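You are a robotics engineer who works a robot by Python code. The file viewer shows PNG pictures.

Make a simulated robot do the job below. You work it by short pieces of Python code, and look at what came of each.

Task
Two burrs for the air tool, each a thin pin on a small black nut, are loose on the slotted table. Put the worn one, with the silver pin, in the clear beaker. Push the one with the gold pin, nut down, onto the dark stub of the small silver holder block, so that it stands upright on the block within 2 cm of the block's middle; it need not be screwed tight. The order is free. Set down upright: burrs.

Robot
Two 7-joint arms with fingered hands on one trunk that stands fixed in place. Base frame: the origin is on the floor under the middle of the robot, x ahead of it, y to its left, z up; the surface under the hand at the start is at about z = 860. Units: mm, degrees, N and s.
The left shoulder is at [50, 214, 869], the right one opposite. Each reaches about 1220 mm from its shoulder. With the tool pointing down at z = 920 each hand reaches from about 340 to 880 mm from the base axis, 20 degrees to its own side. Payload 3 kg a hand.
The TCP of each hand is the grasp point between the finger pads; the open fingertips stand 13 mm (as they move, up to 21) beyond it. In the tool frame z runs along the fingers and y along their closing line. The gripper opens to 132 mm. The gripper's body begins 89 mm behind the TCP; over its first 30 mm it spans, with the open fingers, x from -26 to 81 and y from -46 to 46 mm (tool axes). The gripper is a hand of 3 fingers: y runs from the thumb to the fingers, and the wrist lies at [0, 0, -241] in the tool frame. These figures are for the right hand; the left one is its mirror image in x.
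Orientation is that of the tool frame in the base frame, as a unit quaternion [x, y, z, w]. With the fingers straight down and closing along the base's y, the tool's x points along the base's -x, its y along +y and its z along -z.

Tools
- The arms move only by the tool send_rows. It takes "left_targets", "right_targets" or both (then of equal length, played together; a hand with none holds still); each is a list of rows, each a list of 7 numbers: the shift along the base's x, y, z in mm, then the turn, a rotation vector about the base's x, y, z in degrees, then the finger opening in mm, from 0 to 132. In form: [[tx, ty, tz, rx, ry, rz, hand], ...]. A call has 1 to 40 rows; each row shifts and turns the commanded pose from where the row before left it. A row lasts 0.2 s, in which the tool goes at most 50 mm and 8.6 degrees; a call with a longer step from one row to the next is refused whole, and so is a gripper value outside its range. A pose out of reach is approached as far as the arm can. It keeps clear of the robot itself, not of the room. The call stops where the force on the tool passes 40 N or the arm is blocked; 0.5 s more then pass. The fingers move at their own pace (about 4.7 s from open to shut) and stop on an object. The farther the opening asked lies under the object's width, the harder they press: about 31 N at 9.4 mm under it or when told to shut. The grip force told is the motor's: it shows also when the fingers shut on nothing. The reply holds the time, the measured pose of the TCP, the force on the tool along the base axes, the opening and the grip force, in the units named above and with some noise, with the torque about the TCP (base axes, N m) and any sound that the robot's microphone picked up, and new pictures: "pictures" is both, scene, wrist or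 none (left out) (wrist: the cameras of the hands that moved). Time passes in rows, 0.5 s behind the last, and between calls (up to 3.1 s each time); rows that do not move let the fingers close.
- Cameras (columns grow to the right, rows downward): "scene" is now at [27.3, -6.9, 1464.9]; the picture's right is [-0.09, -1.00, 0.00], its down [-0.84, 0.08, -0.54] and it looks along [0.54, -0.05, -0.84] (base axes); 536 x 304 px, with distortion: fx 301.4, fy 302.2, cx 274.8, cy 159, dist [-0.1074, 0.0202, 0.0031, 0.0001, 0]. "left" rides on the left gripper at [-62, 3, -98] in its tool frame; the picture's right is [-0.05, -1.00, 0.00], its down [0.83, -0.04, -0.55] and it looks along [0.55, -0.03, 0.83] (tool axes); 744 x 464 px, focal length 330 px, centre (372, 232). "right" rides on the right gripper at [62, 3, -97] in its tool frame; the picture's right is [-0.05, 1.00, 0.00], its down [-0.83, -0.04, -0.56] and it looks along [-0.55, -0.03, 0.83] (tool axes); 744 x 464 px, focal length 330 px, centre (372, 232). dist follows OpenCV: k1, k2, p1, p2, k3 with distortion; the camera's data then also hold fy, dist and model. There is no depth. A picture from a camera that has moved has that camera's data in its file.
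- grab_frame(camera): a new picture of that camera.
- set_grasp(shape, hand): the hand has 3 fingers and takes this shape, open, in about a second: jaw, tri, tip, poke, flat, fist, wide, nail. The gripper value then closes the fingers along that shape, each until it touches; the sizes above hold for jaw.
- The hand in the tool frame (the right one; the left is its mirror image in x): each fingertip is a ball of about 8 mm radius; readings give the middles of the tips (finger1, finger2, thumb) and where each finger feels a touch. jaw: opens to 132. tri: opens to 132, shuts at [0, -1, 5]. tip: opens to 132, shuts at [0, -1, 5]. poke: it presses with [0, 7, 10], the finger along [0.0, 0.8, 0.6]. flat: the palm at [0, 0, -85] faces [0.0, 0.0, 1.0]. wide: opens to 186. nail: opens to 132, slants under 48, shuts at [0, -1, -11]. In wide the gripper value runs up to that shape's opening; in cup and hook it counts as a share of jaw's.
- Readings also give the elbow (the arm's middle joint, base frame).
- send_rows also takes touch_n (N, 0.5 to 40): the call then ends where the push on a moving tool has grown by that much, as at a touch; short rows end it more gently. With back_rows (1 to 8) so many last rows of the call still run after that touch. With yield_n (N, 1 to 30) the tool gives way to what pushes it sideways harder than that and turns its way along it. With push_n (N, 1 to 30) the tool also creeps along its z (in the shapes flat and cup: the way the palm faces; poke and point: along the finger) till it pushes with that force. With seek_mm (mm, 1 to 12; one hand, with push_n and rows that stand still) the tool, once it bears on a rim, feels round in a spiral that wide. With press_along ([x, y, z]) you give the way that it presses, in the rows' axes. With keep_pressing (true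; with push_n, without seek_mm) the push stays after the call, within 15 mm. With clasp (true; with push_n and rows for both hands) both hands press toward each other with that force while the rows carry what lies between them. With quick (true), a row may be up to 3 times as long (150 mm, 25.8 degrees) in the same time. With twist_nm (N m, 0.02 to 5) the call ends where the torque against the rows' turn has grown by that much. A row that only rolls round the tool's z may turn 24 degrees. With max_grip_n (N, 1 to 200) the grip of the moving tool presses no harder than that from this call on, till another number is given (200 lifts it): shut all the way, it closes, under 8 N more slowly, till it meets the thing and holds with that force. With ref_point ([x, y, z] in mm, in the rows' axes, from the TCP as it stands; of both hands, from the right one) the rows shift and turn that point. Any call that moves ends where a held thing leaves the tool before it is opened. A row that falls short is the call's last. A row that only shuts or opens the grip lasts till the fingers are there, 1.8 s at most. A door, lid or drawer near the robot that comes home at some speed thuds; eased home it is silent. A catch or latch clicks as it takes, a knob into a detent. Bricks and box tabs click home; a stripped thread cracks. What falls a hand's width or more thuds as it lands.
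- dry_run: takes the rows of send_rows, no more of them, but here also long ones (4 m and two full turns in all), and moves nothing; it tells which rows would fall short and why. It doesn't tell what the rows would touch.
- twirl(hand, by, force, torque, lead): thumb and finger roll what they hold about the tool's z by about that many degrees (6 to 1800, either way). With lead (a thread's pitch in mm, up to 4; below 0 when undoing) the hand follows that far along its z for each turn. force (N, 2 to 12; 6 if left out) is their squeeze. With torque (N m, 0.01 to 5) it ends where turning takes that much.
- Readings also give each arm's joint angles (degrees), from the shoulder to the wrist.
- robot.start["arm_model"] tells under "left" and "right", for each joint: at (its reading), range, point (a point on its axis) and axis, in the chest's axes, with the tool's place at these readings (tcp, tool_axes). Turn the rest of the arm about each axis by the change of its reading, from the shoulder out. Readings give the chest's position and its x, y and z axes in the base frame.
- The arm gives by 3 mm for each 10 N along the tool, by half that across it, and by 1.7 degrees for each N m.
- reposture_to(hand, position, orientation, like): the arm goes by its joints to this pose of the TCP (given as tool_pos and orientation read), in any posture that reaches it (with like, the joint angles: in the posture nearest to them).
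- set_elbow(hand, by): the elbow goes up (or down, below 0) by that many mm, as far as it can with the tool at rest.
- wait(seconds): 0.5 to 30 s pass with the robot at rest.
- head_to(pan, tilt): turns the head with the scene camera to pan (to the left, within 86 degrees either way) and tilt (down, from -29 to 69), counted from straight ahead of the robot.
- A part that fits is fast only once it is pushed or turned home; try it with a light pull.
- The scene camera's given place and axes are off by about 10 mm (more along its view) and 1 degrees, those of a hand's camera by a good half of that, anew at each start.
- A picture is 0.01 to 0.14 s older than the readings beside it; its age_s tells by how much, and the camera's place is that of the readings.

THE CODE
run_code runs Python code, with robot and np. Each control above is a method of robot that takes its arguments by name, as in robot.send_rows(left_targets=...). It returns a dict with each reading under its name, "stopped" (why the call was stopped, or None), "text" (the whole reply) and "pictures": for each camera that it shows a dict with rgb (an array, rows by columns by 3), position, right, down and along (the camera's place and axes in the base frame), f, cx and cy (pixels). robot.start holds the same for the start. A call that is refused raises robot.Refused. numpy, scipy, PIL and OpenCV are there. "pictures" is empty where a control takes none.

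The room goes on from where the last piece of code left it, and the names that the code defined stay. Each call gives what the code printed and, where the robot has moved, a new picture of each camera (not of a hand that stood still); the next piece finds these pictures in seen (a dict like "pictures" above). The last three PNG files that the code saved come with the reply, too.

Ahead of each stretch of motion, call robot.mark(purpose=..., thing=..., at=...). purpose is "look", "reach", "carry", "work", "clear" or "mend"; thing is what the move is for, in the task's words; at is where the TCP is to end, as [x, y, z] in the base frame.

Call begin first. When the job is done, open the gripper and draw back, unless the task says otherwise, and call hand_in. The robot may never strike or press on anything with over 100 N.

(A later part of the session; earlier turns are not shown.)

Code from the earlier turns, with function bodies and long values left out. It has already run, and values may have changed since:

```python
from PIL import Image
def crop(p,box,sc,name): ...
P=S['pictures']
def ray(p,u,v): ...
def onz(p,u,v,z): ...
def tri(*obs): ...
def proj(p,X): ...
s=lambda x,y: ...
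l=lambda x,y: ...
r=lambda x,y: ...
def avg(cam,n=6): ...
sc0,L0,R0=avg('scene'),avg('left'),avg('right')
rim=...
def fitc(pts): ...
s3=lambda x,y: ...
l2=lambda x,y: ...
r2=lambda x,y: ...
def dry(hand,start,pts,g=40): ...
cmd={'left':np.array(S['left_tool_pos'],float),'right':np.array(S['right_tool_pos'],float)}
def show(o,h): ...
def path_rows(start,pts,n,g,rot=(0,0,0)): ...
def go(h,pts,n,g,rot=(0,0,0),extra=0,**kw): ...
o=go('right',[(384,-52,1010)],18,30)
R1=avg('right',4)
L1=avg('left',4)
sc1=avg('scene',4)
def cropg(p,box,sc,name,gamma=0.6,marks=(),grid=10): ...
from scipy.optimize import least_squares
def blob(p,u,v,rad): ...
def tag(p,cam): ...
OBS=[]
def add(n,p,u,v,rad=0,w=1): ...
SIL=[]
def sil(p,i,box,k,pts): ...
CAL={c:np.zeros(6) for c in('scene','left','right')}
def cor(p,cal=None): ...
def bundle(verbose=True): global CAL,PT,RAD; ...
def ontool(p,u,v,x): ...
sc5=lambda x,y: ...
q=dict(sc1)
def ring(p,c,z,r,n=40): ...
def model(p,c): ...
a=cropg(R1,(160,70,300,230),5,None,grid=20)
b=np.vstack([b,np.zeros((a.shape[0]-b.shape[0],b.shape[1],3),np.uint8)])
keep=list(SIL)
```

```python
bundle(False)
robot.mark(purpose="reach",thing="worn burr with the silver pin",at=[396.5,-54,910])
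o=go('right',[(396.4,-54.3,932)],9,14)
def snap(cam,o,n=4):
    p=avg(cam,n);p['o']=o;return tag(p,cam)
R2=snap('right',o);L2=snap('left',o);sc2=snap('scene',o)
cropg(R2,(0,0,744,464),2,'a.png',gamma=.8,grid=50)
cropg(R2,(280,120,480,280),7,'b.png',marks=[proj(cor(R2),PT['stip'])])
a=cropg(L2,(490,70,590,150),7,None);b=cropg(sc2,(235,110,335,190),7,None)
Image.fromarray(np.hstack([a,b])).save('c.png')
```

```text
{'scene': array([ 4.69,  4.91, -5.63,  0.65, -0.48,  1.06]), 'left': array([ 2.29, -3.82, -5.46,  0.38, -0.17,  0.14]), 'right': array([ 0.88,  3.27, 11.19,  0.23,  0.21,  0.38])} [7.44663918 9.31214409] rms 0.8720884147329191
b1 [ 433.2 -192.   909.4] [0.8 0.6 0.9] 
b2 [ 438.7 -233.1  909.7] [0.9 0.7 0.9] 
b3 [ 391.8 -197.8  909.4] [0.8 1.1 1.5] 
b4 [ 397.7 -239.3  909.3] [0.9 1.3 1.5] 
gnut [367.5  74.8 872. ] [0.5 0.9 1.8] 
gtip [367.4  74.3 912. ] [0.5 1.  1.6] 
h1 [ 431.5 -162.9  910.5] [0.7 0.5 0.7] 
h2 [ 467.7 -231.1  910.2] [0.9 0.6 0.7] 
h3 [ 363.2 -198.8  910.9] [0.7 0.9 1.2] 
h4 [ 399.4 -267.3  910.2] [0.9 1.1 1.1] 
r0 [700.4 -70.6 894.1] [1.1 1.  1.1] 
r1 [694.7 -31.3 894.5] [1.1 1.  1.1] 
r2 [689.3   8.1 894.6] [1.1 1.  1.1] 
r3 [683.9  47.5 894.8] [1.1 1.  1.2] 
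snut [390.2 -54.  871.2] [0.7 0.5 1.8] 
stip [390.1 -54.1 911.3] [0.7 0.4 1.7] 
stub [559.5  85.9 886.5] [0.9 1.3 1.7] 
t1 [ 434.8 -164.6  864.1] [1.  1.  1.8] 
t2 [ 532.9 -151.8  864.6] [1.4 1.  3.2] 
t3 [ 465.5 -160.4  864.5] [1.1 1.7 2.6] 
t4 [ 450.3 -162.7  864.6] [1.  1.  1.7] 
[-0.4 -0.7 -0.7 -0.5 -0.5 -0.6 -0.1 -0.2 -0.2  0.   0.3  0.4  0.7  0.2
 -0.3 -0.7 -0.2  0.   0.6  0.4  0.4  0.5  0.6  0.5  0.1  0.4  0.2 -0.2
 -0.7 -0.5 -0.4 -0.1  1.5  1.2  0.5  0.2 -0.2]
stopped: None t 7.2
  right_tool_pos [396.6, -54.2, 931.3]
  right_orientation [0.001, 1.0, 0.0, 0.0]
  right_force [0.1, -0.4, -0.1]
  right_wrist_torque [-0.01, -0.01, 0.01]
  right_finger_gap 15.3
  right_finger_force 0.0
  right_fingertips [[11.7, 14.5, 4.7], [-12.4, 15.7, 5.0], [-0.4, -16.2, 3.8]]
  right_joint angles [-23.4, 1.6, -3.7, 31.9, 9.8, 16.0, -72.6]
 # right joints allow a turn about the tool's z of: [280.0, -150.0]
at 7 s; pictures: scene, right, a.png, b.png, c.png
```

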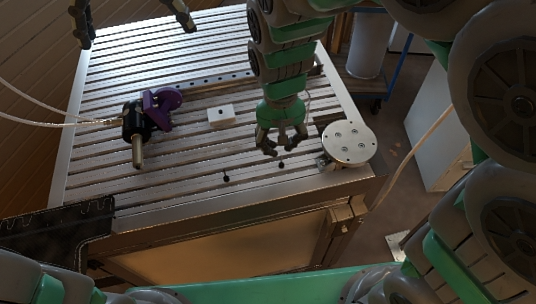

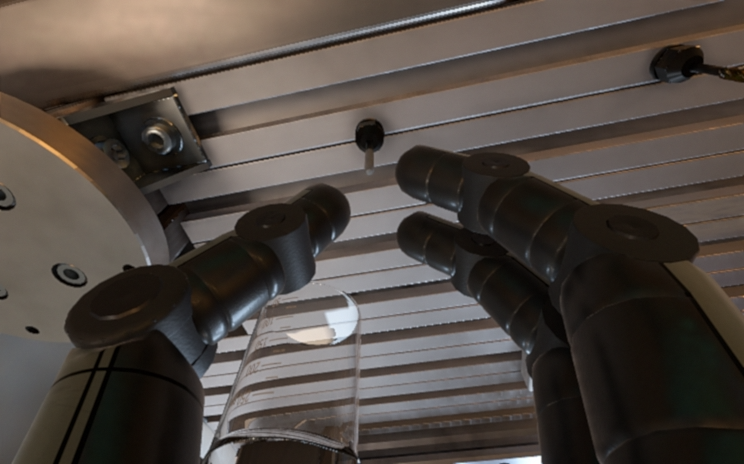

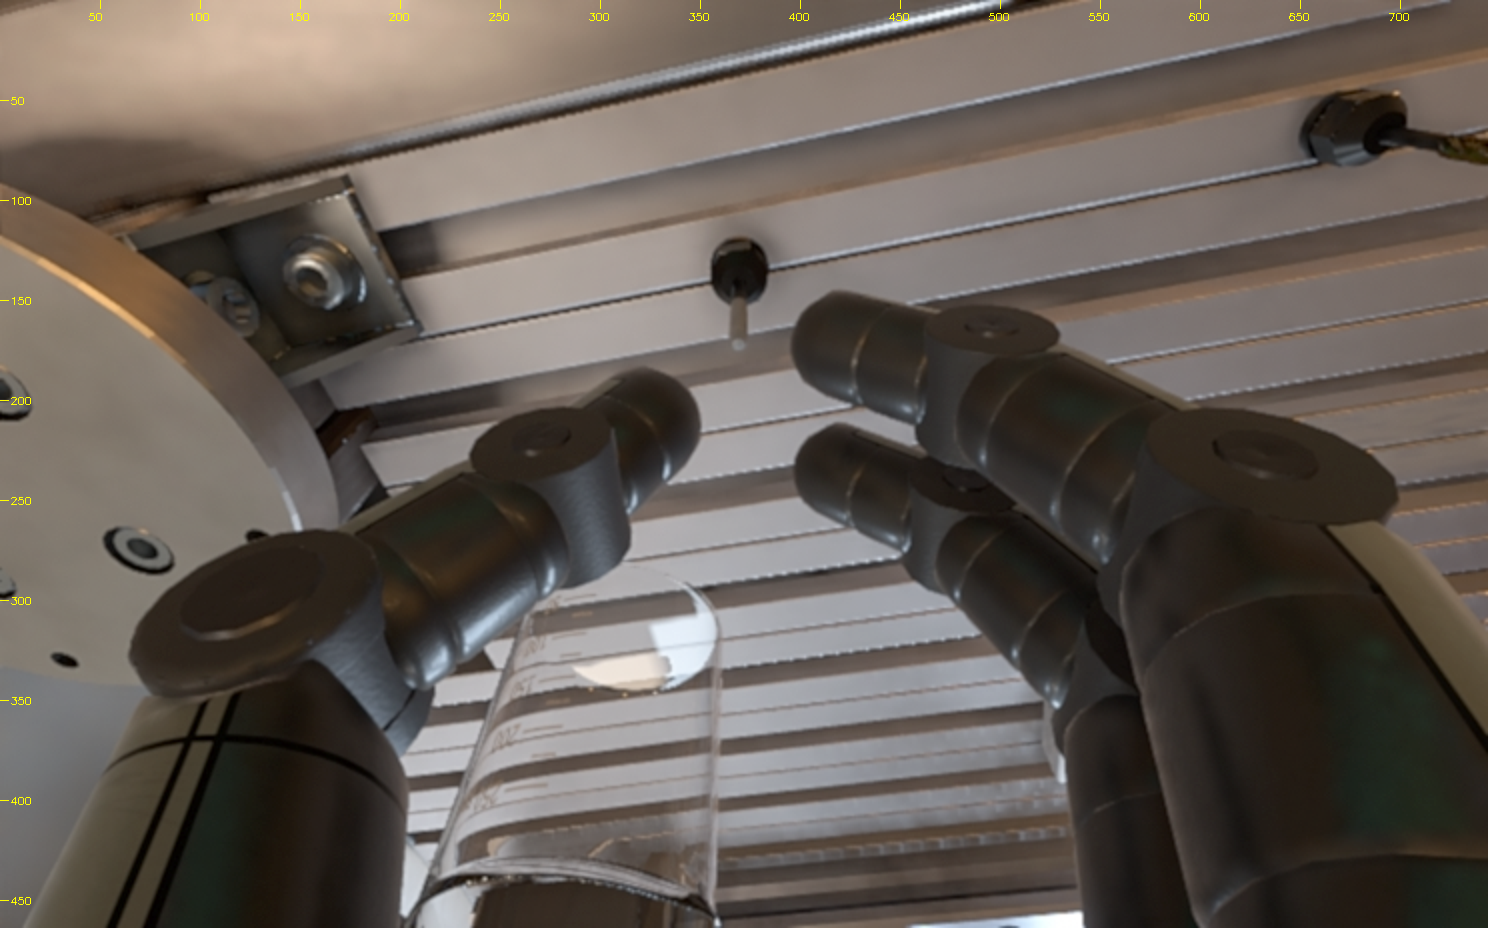

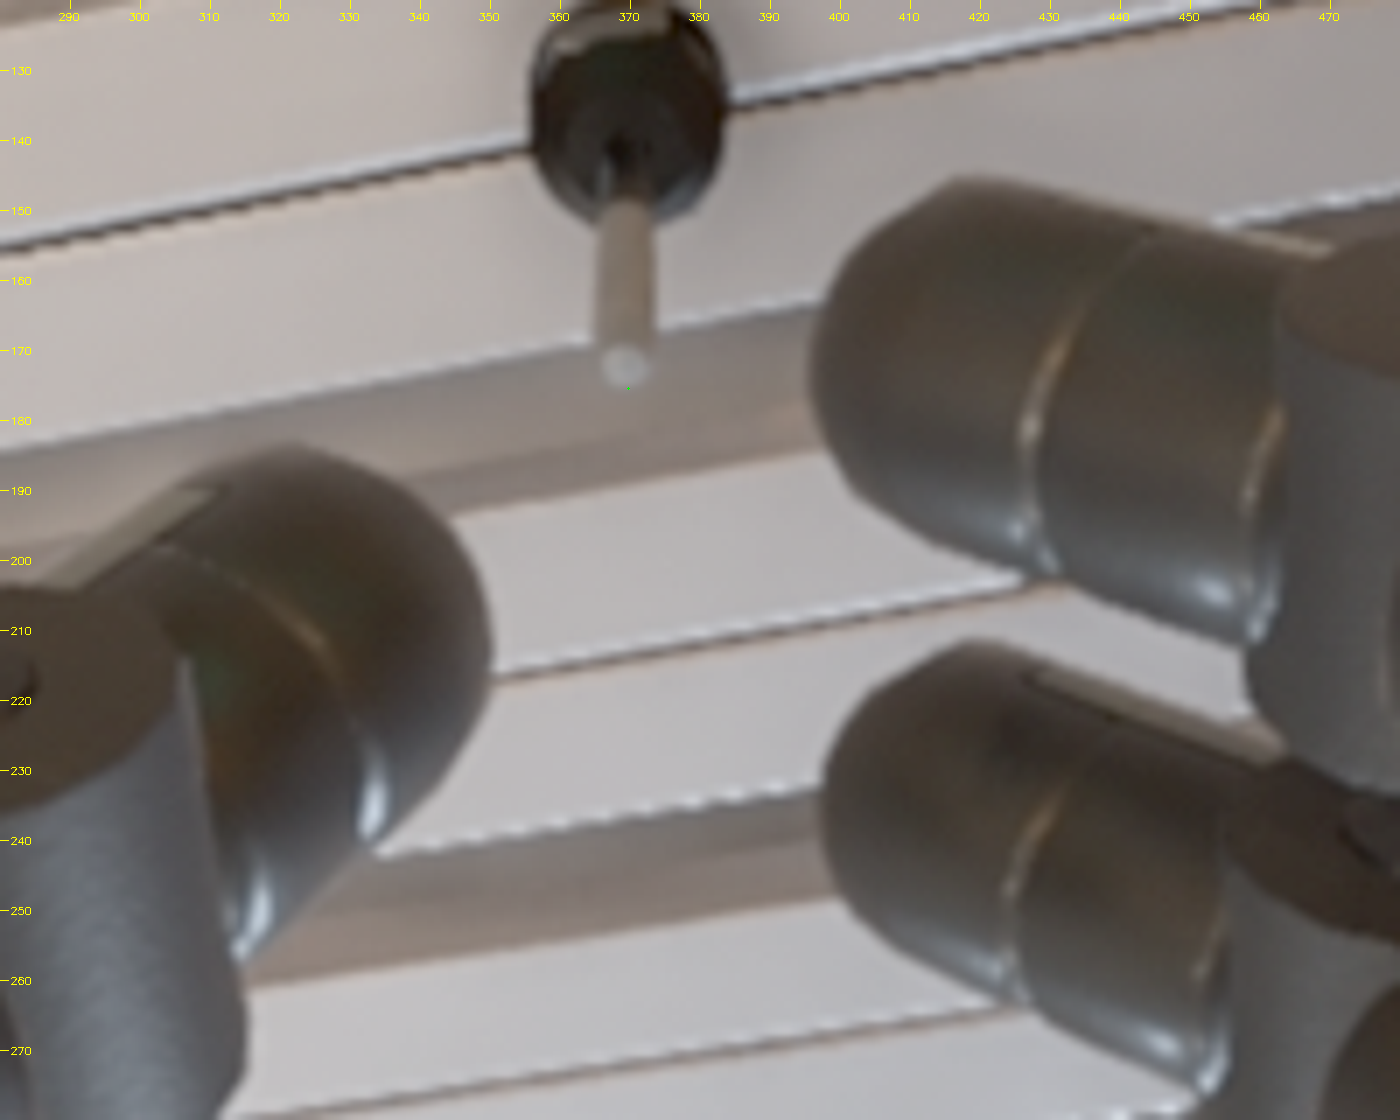

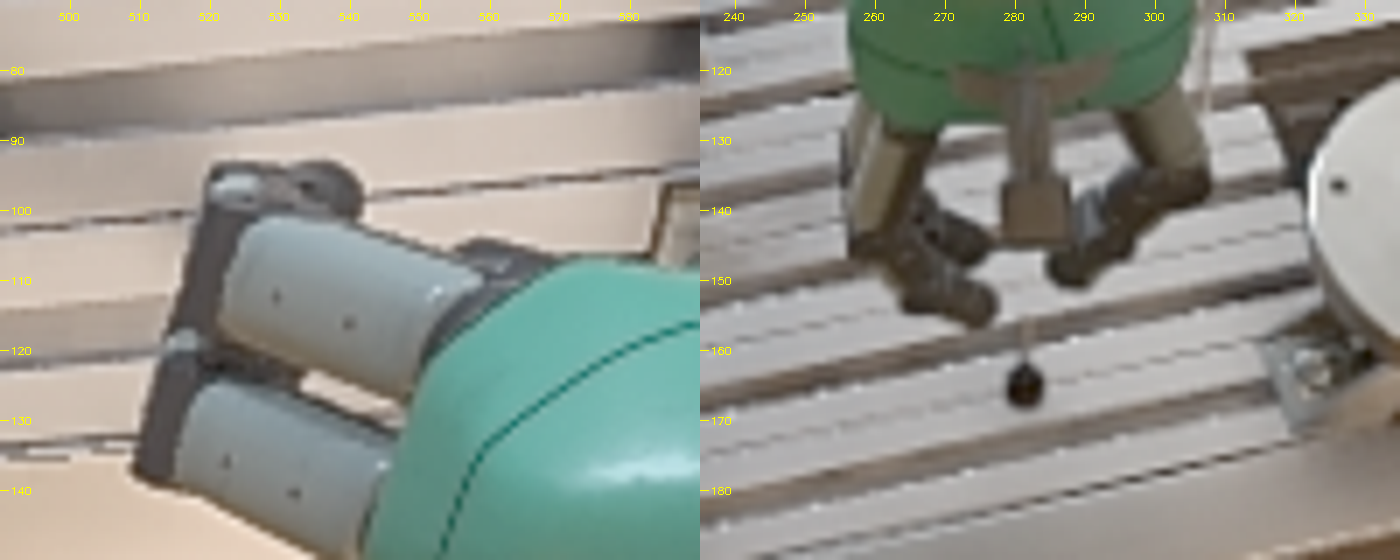

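```python
add('stip',R2,369.3,172.3,w=1)
add('h2',R2,32.5,330,rad=9,w=.5);add('b1',R2,70.2,274.6,w=.4);add('t1',R2,179.3,224,w=.3)
sil(R2,2,(280,120),7,[(295,443),(375,465),(440,510),(480,580),(494,660),(475,725)])
sil(R2,0,(280,120),7,[(965,175),(900,208),(845,258),(812,330),(810,390),(830,450),(860,497)])
sil(R2,1,(280,120),7,[(975,638),(910,667),(850,712),(820,790),(830,870),(880,935)])
TIPC=[(sc1,R1,0,269.4,136),(sc1,R1,1,268.2,126.6),(sc1,R1,2,292.6,129),(sc2,R2,0,274.2,153.2),(sc2,R2,1,273.1,144.6),(sc2,R2,2,288.1,147.3),(L1,R1,1,556.2,127.2),(L2,R2,1,536.2,98.5)]
def bundle(verbose=False,only=None):
    global CAL,PT,RAD
    names=sorted({b[0] for b in OBS})
    x0=np.r_[np.zeros(18),8.2,9,0,0,np.concatenate([tri(*[(b[1],b[2],b[3]) for b in OBS if b[0]==n])[0] for n in names])]
    def un(x):return {c:x[6*i:6*i+6] for i,c in enumerate(('scene','left','right'))},x[18:22],{n:x[22+3*i:25+3*i] for i,n in enumerate(names)}
    def res(x):
        cal,rad,pt=un(x);cc={};out=[]
        def C(p):
            if id(p) not in cc:cc[id(p)]=cor(p,cal)
            return cc[id(p)]
        def tip(p,i):
            t=p['tips'][i].copy();t[1]+=np.sign(t[1])*rad[2];t[2]+=rad[3];return p['tp']+p['tR']@t
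        for n,p,u,v,w in OBS:out+=list((proj(C(p),pt[n])-[u,v])*w/0.35)
        for p,i,u,v in SIL:
            oo,d=ray(C(p),u,v);c=tip(p,i)-oo
            out.append((np.linalg.norm(np.cross(c,d))-rad[int(i==2)])/1.2)
        for p,h,i,u,v in TIPC:out+=list((proj(C(p),tip(h,i))-[u,v])/0.5)
        out+=list(cal['scene']/[7,7,12,.8,.8,.8])+list(cal['left']/[4,4,6,.5,.5,.5])+list(cal['right']/[4,4,6,.5,.5,.5])+[rad[2]/1,rad[3]/1]
        return np.array(out)
    f=least_squares(res,x0,loss='soft_l1');CAL,RAD,PT=un(f.x);rs=res(f.x)
    sd=np.sqrt(np.diag(np.linalg.inv(f.jac.T@f.jac)))
    print({k:v.round(2) for k,v in CAL.items()},RAD.round(2),'rms',np.sqrt((rs**2).mean()))
    for i,n in enumerate(names):
        if only is None or n in only:print(n,PT[n].round(1),sd[22+3*i:25+3*i].round(1),[tuple((rs[2*j:2*j+2]*.35/b[4]).round(1).tolist()) for j,b in enumerate(OBS) if b[0]==n] if verbose else '')
    print('tipc',(rs[2*len(OBS)+len(SIL):-20]*.5).round(1))
bundle(True,['stip','gtip','stub','t1','t2','h1','h2','h4','b1'])
print('pin in tool',R2['tR'].T@(PT['stip']-R2['tp']))
a=cropg(R2,(345,110,395,180),10,None,gamma=.5);b=cropg(R2,(644,30,744,100),10,None,gamma=.5)
Image.fromarray(np.hstack([a,b])).save('a.png')
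```

```text
{'scene': array([ 4.82,  6.24, -4.26,  0.71, -0.42,  1.07]), 'left': array([-1.69, -3.48, -1.29,  0.69,  0.28,  0.46]), 'right': array([ 1.13,  3.89, 11.64,  0.44,  0.04,  0.5 ])} [ 7.49  9.45 -0.07 -0.13] rms 0.7965626153076185
b1 [ 432.6 -192.5  908.3] [0.9 0.8 1.5] [(-0.1, 0.4), (0.2, 0.3), (0.5, -0.9), (-0.4, 0.2), (-0.1, 2.1)]
gtip [368.   74.6 911.1] [0.6 1.  2. ] [(0.1, -0.2), (0.3, -0.6)]
h1 [ 431.  -163.1  910.3] [0.8 0.6 1.4] [(-0.2, -0.1), (0.4, -0.1), (0.0, -0.0), (0.1, -0.2)]
h2 [ 467.2 -231.8  909.4] [1.  0.7 1.4] [(-0.1, 0.1), (-0.3, -0.1), (-0.2, 0.2), (0.1, -0.3), (-0.8, 3.1)]
h4 [ 398.8 -267.9  909.9] [1.1 1.2 1.6] [(0.0, -0.2), (-0.1, -0.1), (-0.0, -0.0)]
stip [390.  -54.3 909.3] [0.8 0.5 2. ] [(0.1, -1.3), (0.4, -0.4), (0.0, 0.1)]
stub [559.6  85.1 885.6] [1.  1.3 2.1] [(-0.1, -0.1), (-0.0, -0.1)]
t1 [ 434.6 -165.4  863. ] [1.1 1.1 2. ] [(-0.2, 0.1), (-0.4, -0.0), (-0.0, 0.2)]
t2 [ 532.3 -152.5  864.1] [1.4 1.1 3.5] [(-0.2, -0.1), (-0.4, -0.2)]
tipc [-0.4  0.1 -0.   0.   0.2 -0.2  0.8  0.6  0.3  0.3  0.3  0.4 -0.3  0.8
 -1.6 -2.3]
pin in tool [ 6.56203363 -0.12181309 21.99801364]
at 7 s; pictures: a.png
```

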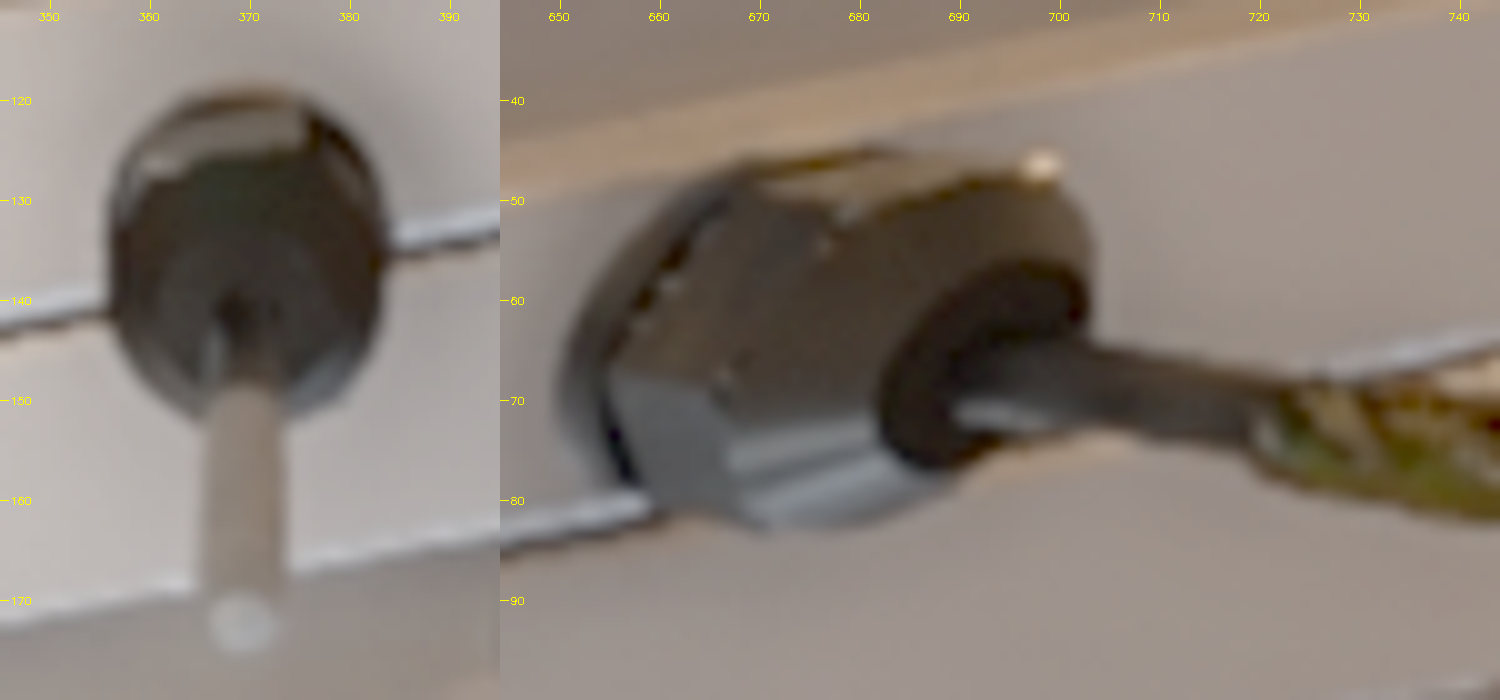

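```python
o=go('right',[(396.1,-54.2,907.8)],5,14)
R3=snap('right',o);sc3=snap('scene',o)
def tp(p,X):return proj(cor(p),p['tp']+p['tR']@np.array(X,float))
cropg(R3,(280,120,480,280),7,'b.png',marks=[proj(cor(R3),PT['stip'])]+[tp(R3,t) for t in R3['tips']])
cropg(sc3,(235,110,335,190),9,'c.png');
```

```text
stopped: None t 8.4
  right_tool_pos [395.7, -54.6, 908.0]
  right_orientation [0.001, 1.0, 0.0, 0.001]
  right_force [-0.5, -0.1, -0.6]
  right_wrist_torque [-0.02, -0.01, -0.01]
  right_finger_gap 15.3
  right_finger_force 0.2
  right_fingertips [[11.7, 14.5, 4.7], [-12.4, 15.7, 5.0], [-0.4, -16.2, 3.8]]
  right_joint angles [-23.7, 2.3, -3.3, 32.6, 9.6, 14.4, -72.5]
 # right joints allow a turn about the tool's z of: [280.0, -150.0]
at 8 s; pictures: scene, right, b.png, c.png
```

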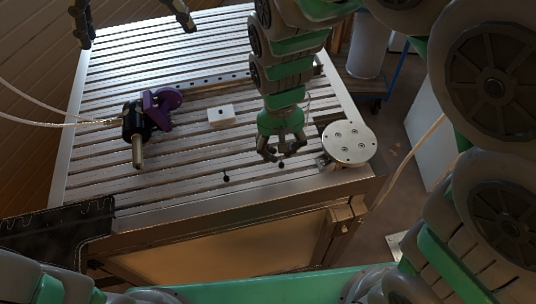

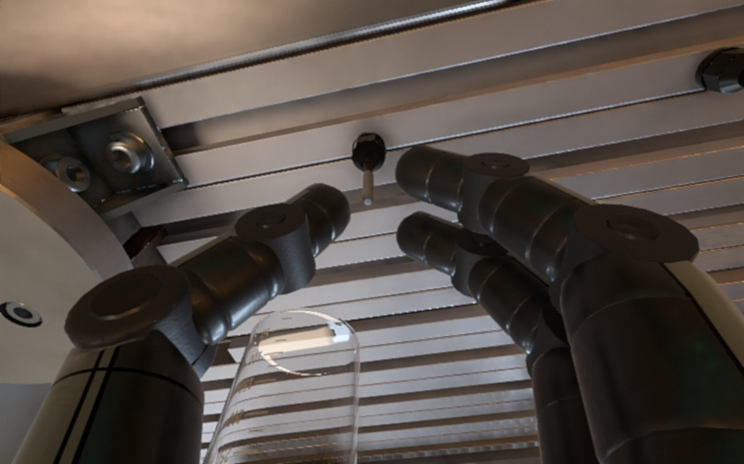

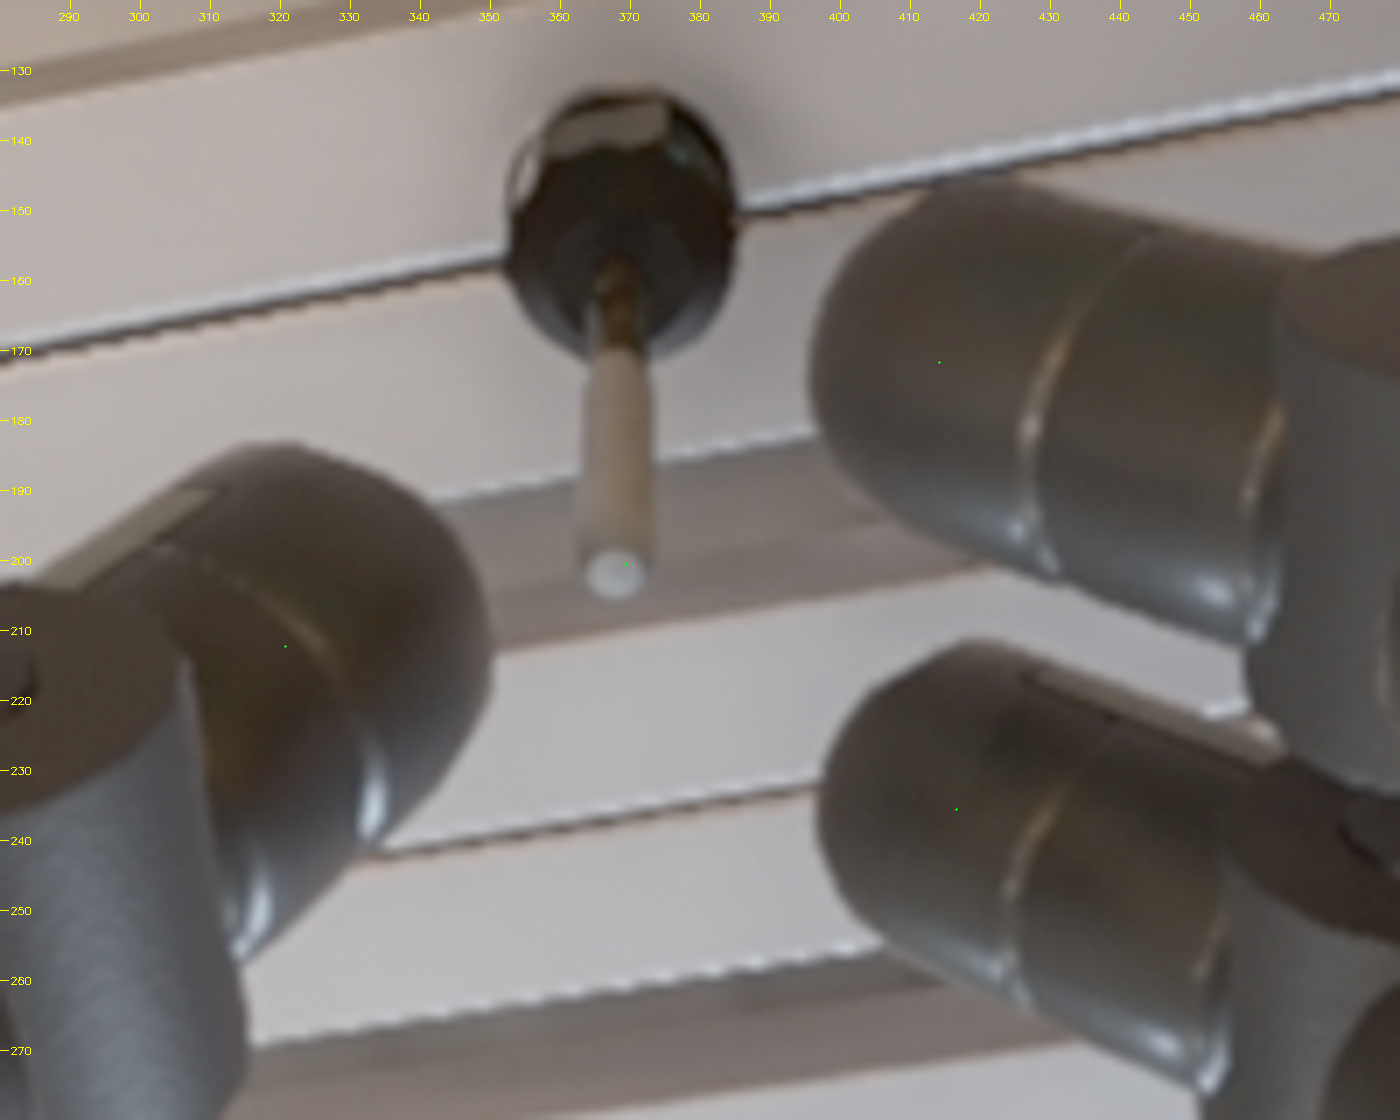

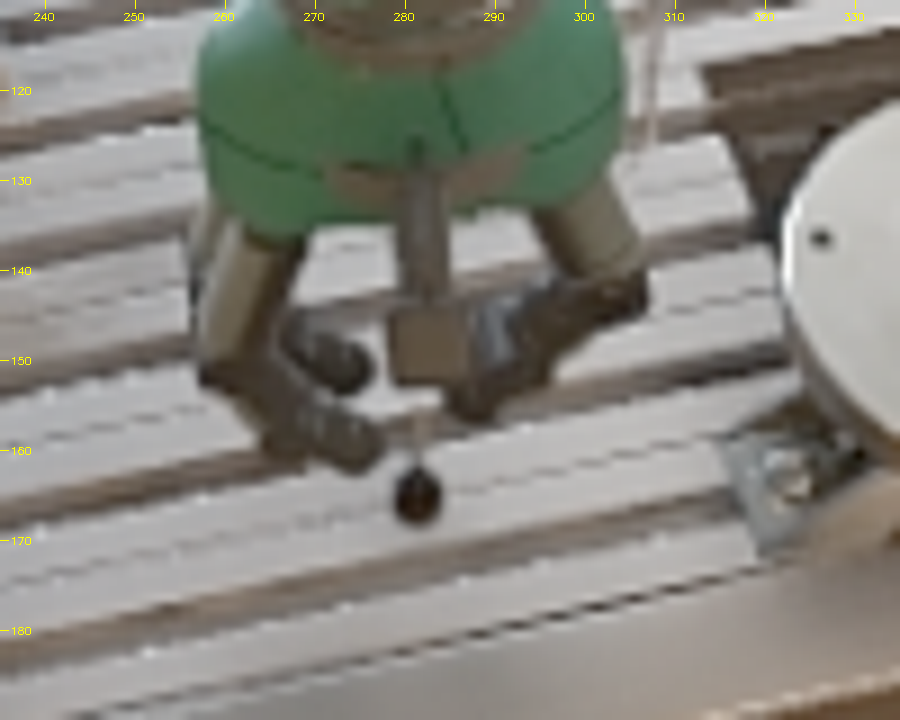

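```python
o=robot.send_rows(right_targets=[[0,0,0,0,0,0,0]]*3,max_grip_n=4);show(o,'right')
R4=snap('right',o);sc4=snap('scene',o)
cropg(R4,(280,120,480,280),7,'b.png',marks=[proj(cor(R4),PT['stip'])]+[tp(R4,t) for t in R4['tips']]);
```

```text
stopped: None t 10.0
  right_tool_pos [395.2, -54.8, 907.8]
  right_orientation [0.001, 1.0, 0.0, 0.0]
  right_force [-0.3, 0.0, -0.4]
  right_mean force [0.0, 0.15, -0.13]
  right_wrist_torque [0.0, -0.02, 0.0]
  right_finger_gap 0.1
  right_finger_force 3.4
  right_fingertips [[12.8, 6.0, 5.4], [-11.3, 4.6, 4.4], [0.7, -6.8, 3.4]]
  right_touch [[6.4, 1.8, 4.5], None, [1.4, 0.2, 4.6]]
  right_joint angles [-23.7, 2.3, -3.3, 32.6, 9.6, 14.4, -72.5]
 # right joints allow a turn about the tool's z of: [280.0, -150.0]
at 10 s; pictures: scene, right, b.png
```

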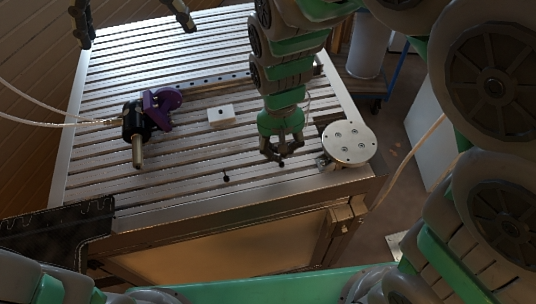

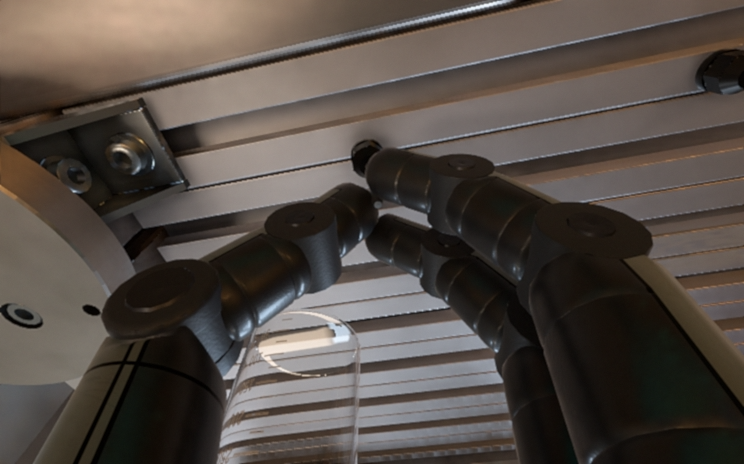

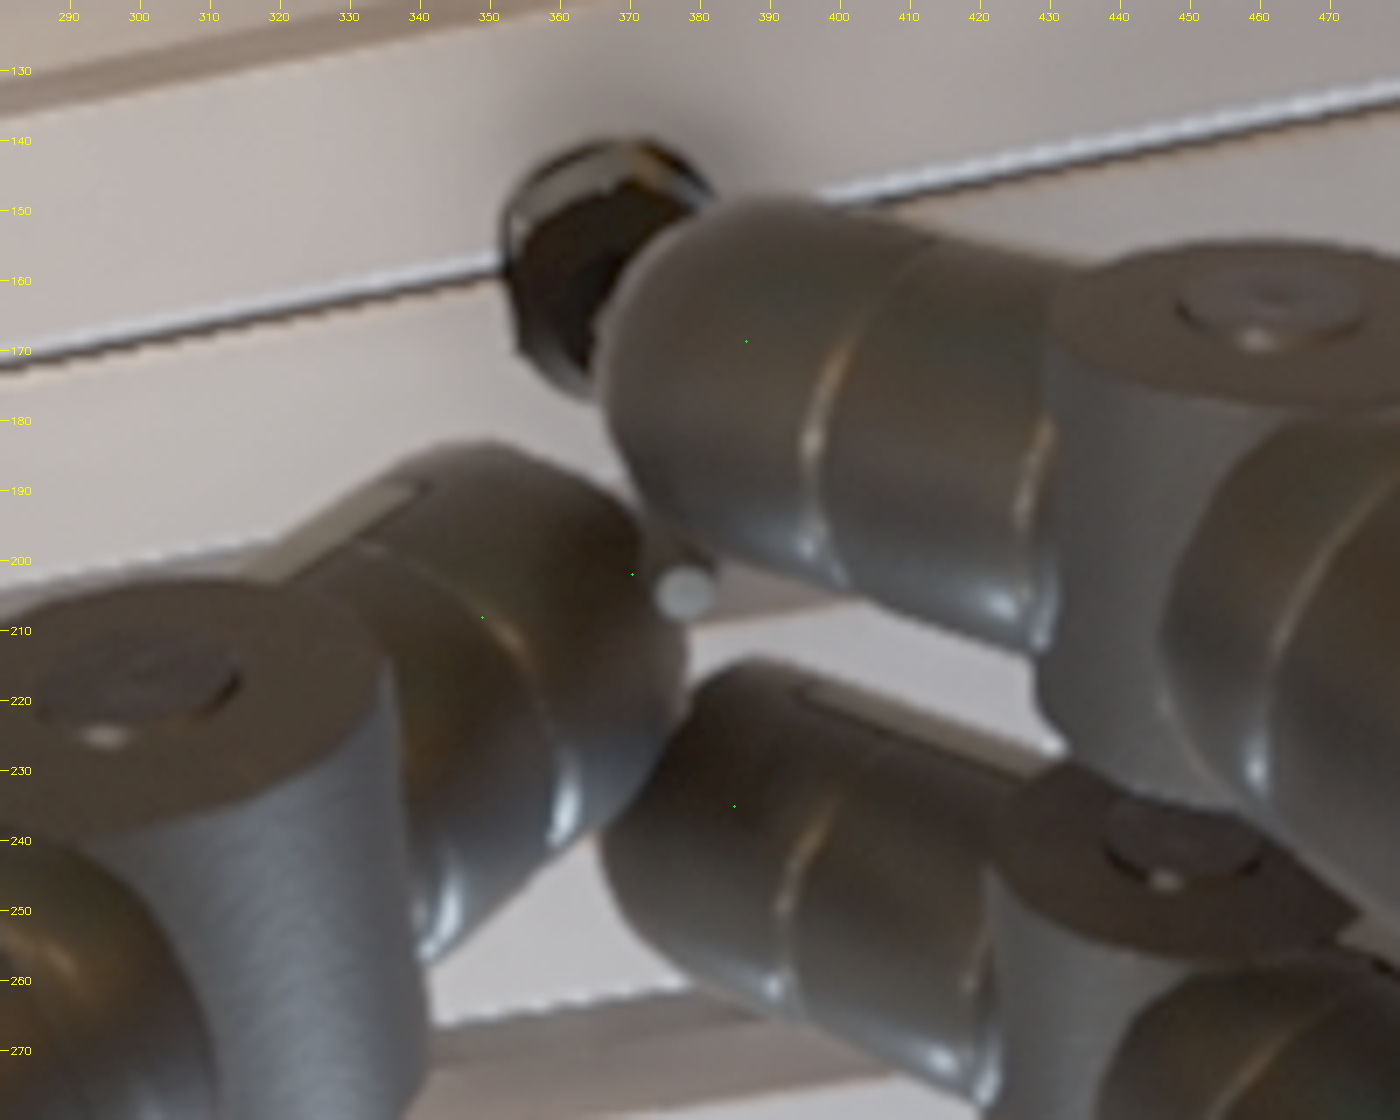

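```python
robot.mark(purpose="carry",thing="worn burr with the silver pin",at=[516,-101,950])
o=go('right',[cmd['right']+[0,0,8]],3,0)
R5=snap('right',o);sc5_=snap('scene',o)
a=cropg(R4,(330,120,430,240),7,None);b=cropg(R5,(330,120,430,240),7,None)
Image.fromarray(np.hstack([a,b])).save('a.png')
a=cropg(sc4,(260,135,305,180),14,None);b=cropg(sc5_,(260,135,305,180),14,None)
Image.fromarray(np.hstack([a,b])).save('b.png')
```

```text
stopped: None t 11.1
  right_tool_pos [396.6, -55.8, 916.9]
  right_orientation [0.001, 1.0, 0.0, 0.0]
  right_force [0.1, 0.3, 1.1]
  right_wrist_torque [-0.01, 0.01, 0.01]
  right_finger_gap 0.1
  right_finger_force 4.1
  right_fingertips [[12.8, 6.0, 5.4], [-11.5, 5.0, 5.5], [-0.5, -7.3, 4.5]]
  right_touch [[5.8, 2.9, 3.9], None, [1.2, 0.7, 3.8]]
  right_joint angles [-23.6, 2.1, -3.4, 32.3, 9.5, 14.9, -72.4]
 # right joints allow a turn about the tool's z of: [280.0, -150.0]
at 11 s; pictures: scene, right, a.png, b.png
```

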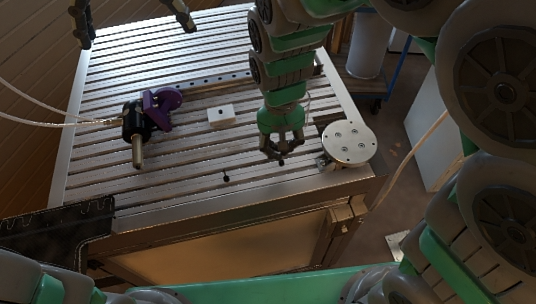

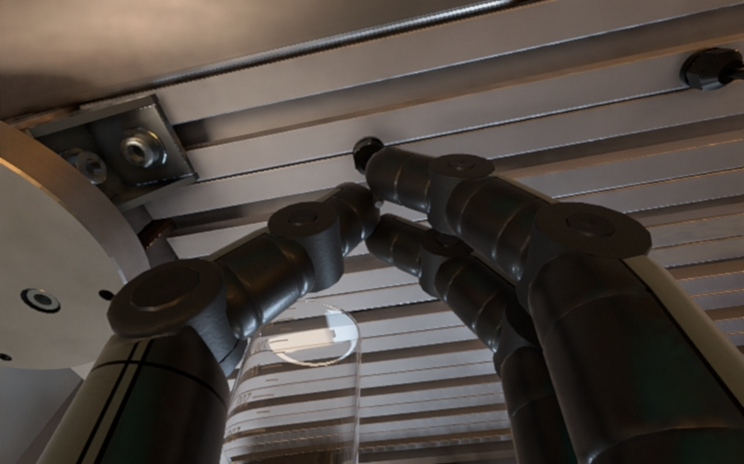

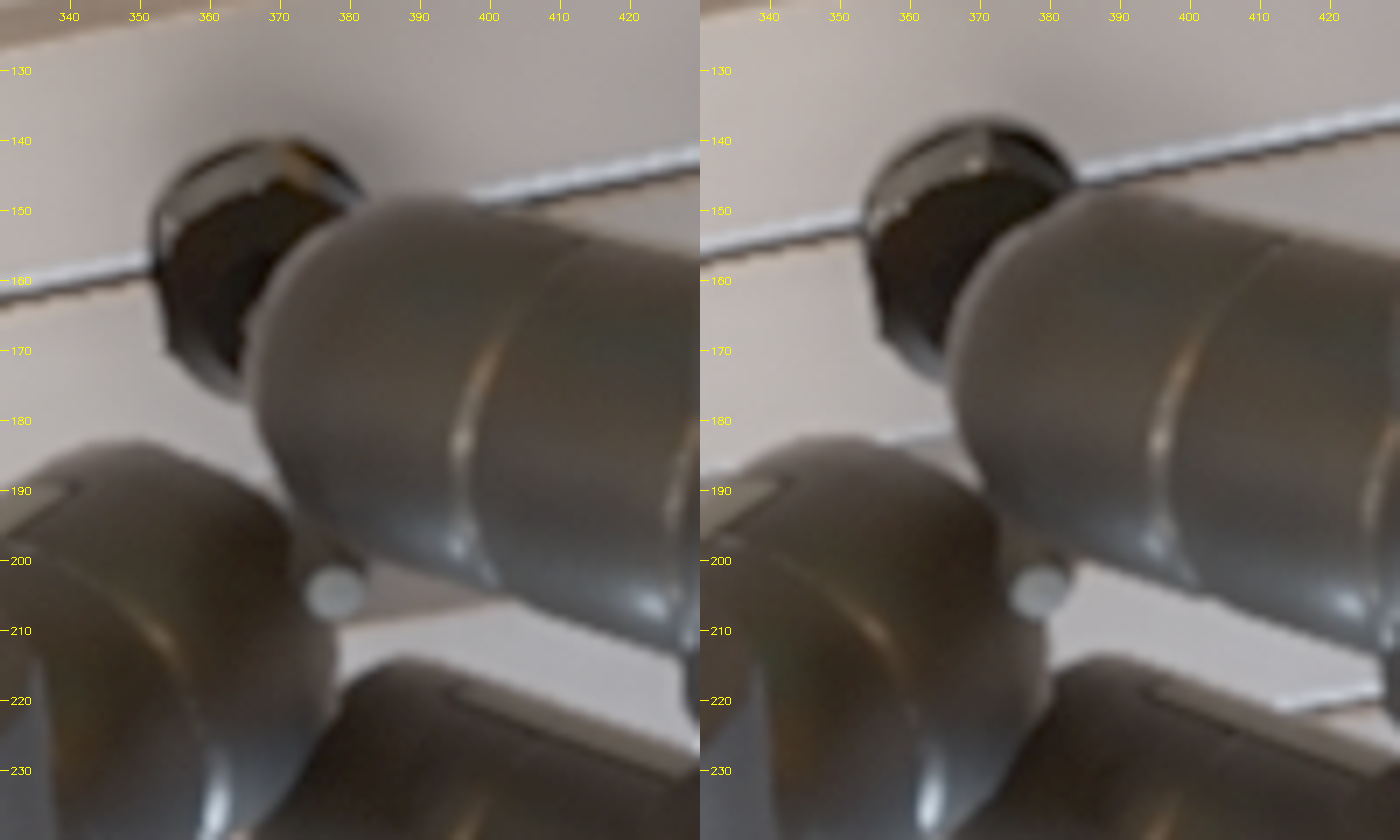

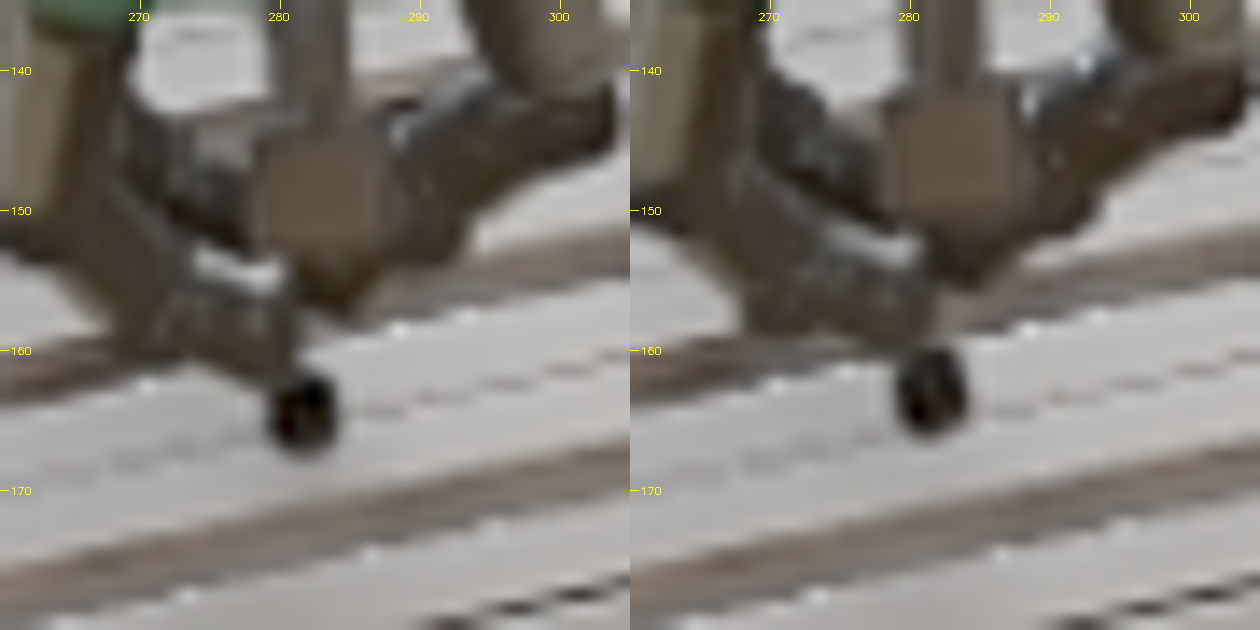

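```python
RIM=[(R0,420+x/5,30+y/5) for x,y in rim]+[(sc0,180+x/6,60+y/6) for x,y in [(608,245),(620,195),(660,172),(740,175),(780,220),(765,268),(705,292)]]+[(R1,x/2,y/2) for x,y in [(515,680),(527,640),(560,622),(600,617),(719,690),(700,732),(640,752),(570,745),(530,718)]]+[(L0,372+x/4,y/4) for x,y in [(1060,105),(1150,80),(1225,22)]]
def f(x):return [np.linalg.norm(onz(cor(p),u,v,x[2])[:2]-x[:2])-x[3] for p,u,v in RIM]
fb=least_squares(f,[515,-100,957,35],loss='soft_l1');BK=fb.x;print(BK.round(1),np.round(f(BK),1))
for hw in (9,10):
    print(hw,'thumb DIP',ontool(R5,303,218,hw),'PIP',ontool(R5,162,297,hw+1),'f1 DIP',ontool(R5,462,166,12+hw-1),'PIP',ontool(R5,593,230,12+hw),'f2 DIP',ontool(R5,449,243,-11.3+hw-1))
cropg(R1,(240,215,400,395),6,'a.png',marks=ring(R1,BK,BK[2],BK[3],80)+ring(R1,BK,863,35,80));
```

```text
[ 515.2 -102.1  958.1   34.5] [-0.2 -0.2  0.7  0.  -0.5 -0.8 -0.3  0.6  0.1  0.1 -0.5 -0.4 -0.2  0.3
  0.4 -0.8 -1.5 -0.  -0.8 -0.3 -0.1 -0.5  1.5  1.4  0.6 -0.3  0.9  0.7
  2.2  0.8  0.3 -0.7 -0.7]
9 thumb DIP [  9.  -17.1 -12.9] PIP [ 10.  -39.8 -42.7] f1 DIP [20.  25.8 -9.2] PIP [ 21.   40.4 -42.7] f2 DIP [ -3.3  23.8 -10.7]
10 thumb DIP [ 10.  -16.6 -14.6] PIP [ 11.  -38.8 -43.8] f1 DIP [ 21.   25.2 -11.6] PIP [ 22.   39.2 -44.2] f2 DIP [ -2.3  23.5 -12.1]
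at 11 s; pictures: a.png
```

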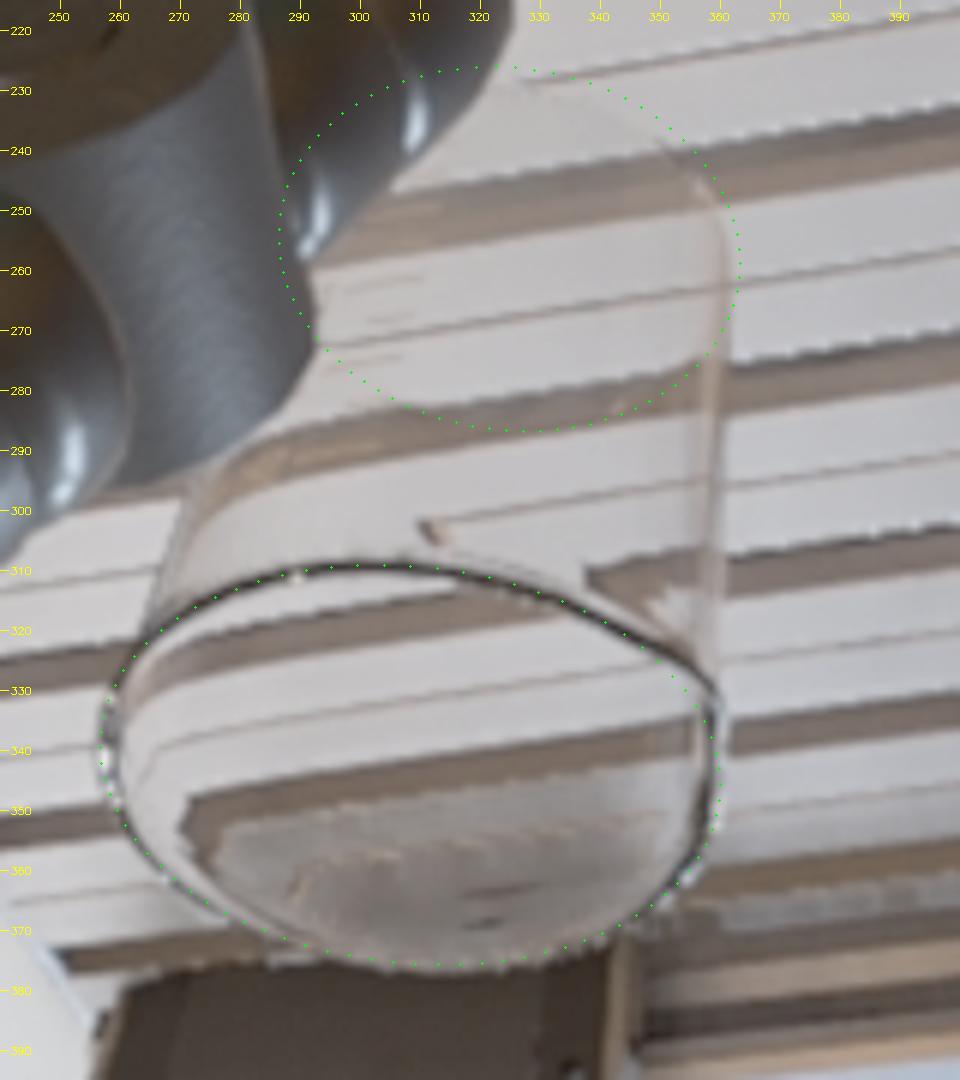

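```python
o=go('right',[(398,-55,1032),(516,-107,1040),(516,-107,992)],20,0,rot=(2.5,0.5,0))
R6=snap('right',o);sc6=snap('scene',o);L6=snap('left',o)
a=cropg(R5,(330,120,430,240),7,None);b=cropg(R6,(330,120,430,240),7,None)
Image.fromarray(np.hstack([a,b])).save('a.png')
cropg(R6,(220,30,560,330),4,'b.png',marks=ring(R6,BK,BK[2],BK[3],80)+ring(R6,BK,863,34,80),grid=20)
cropg(sc6,(260,50,340,135),10,'c.png');
```

```text
stopped: None t 15.6
  right_tool_pos [517.1, -107.7, 991.5]
  right_orientation [0.0, 1.0, 0.021, -0.005]
  right_force [0.0, 0.1, -0.9]
  right_wrist_torque [0.04, -0.01, -0.01]
  right_finger_gap 0.1
  right_finger_force 3.6
  right_fingertips [[12.8, 6.0, 5.4], [-11.7, 4.0, 3.6], [-0.5, -7.3, 4.5]]
  right_touch [[5.9, 1.8, 4.8], None, [1.5, -0.2, 4.4]]
  right_joint angles [-11.6, 4.9, 0.7, 24.9, 1.4, 22.0, -79.4]
 # right joints allow a turn about the tool's z of: [280.0, -120.0]
at 16 s; pictures: scene, right, a.png, b.png, c.png
```

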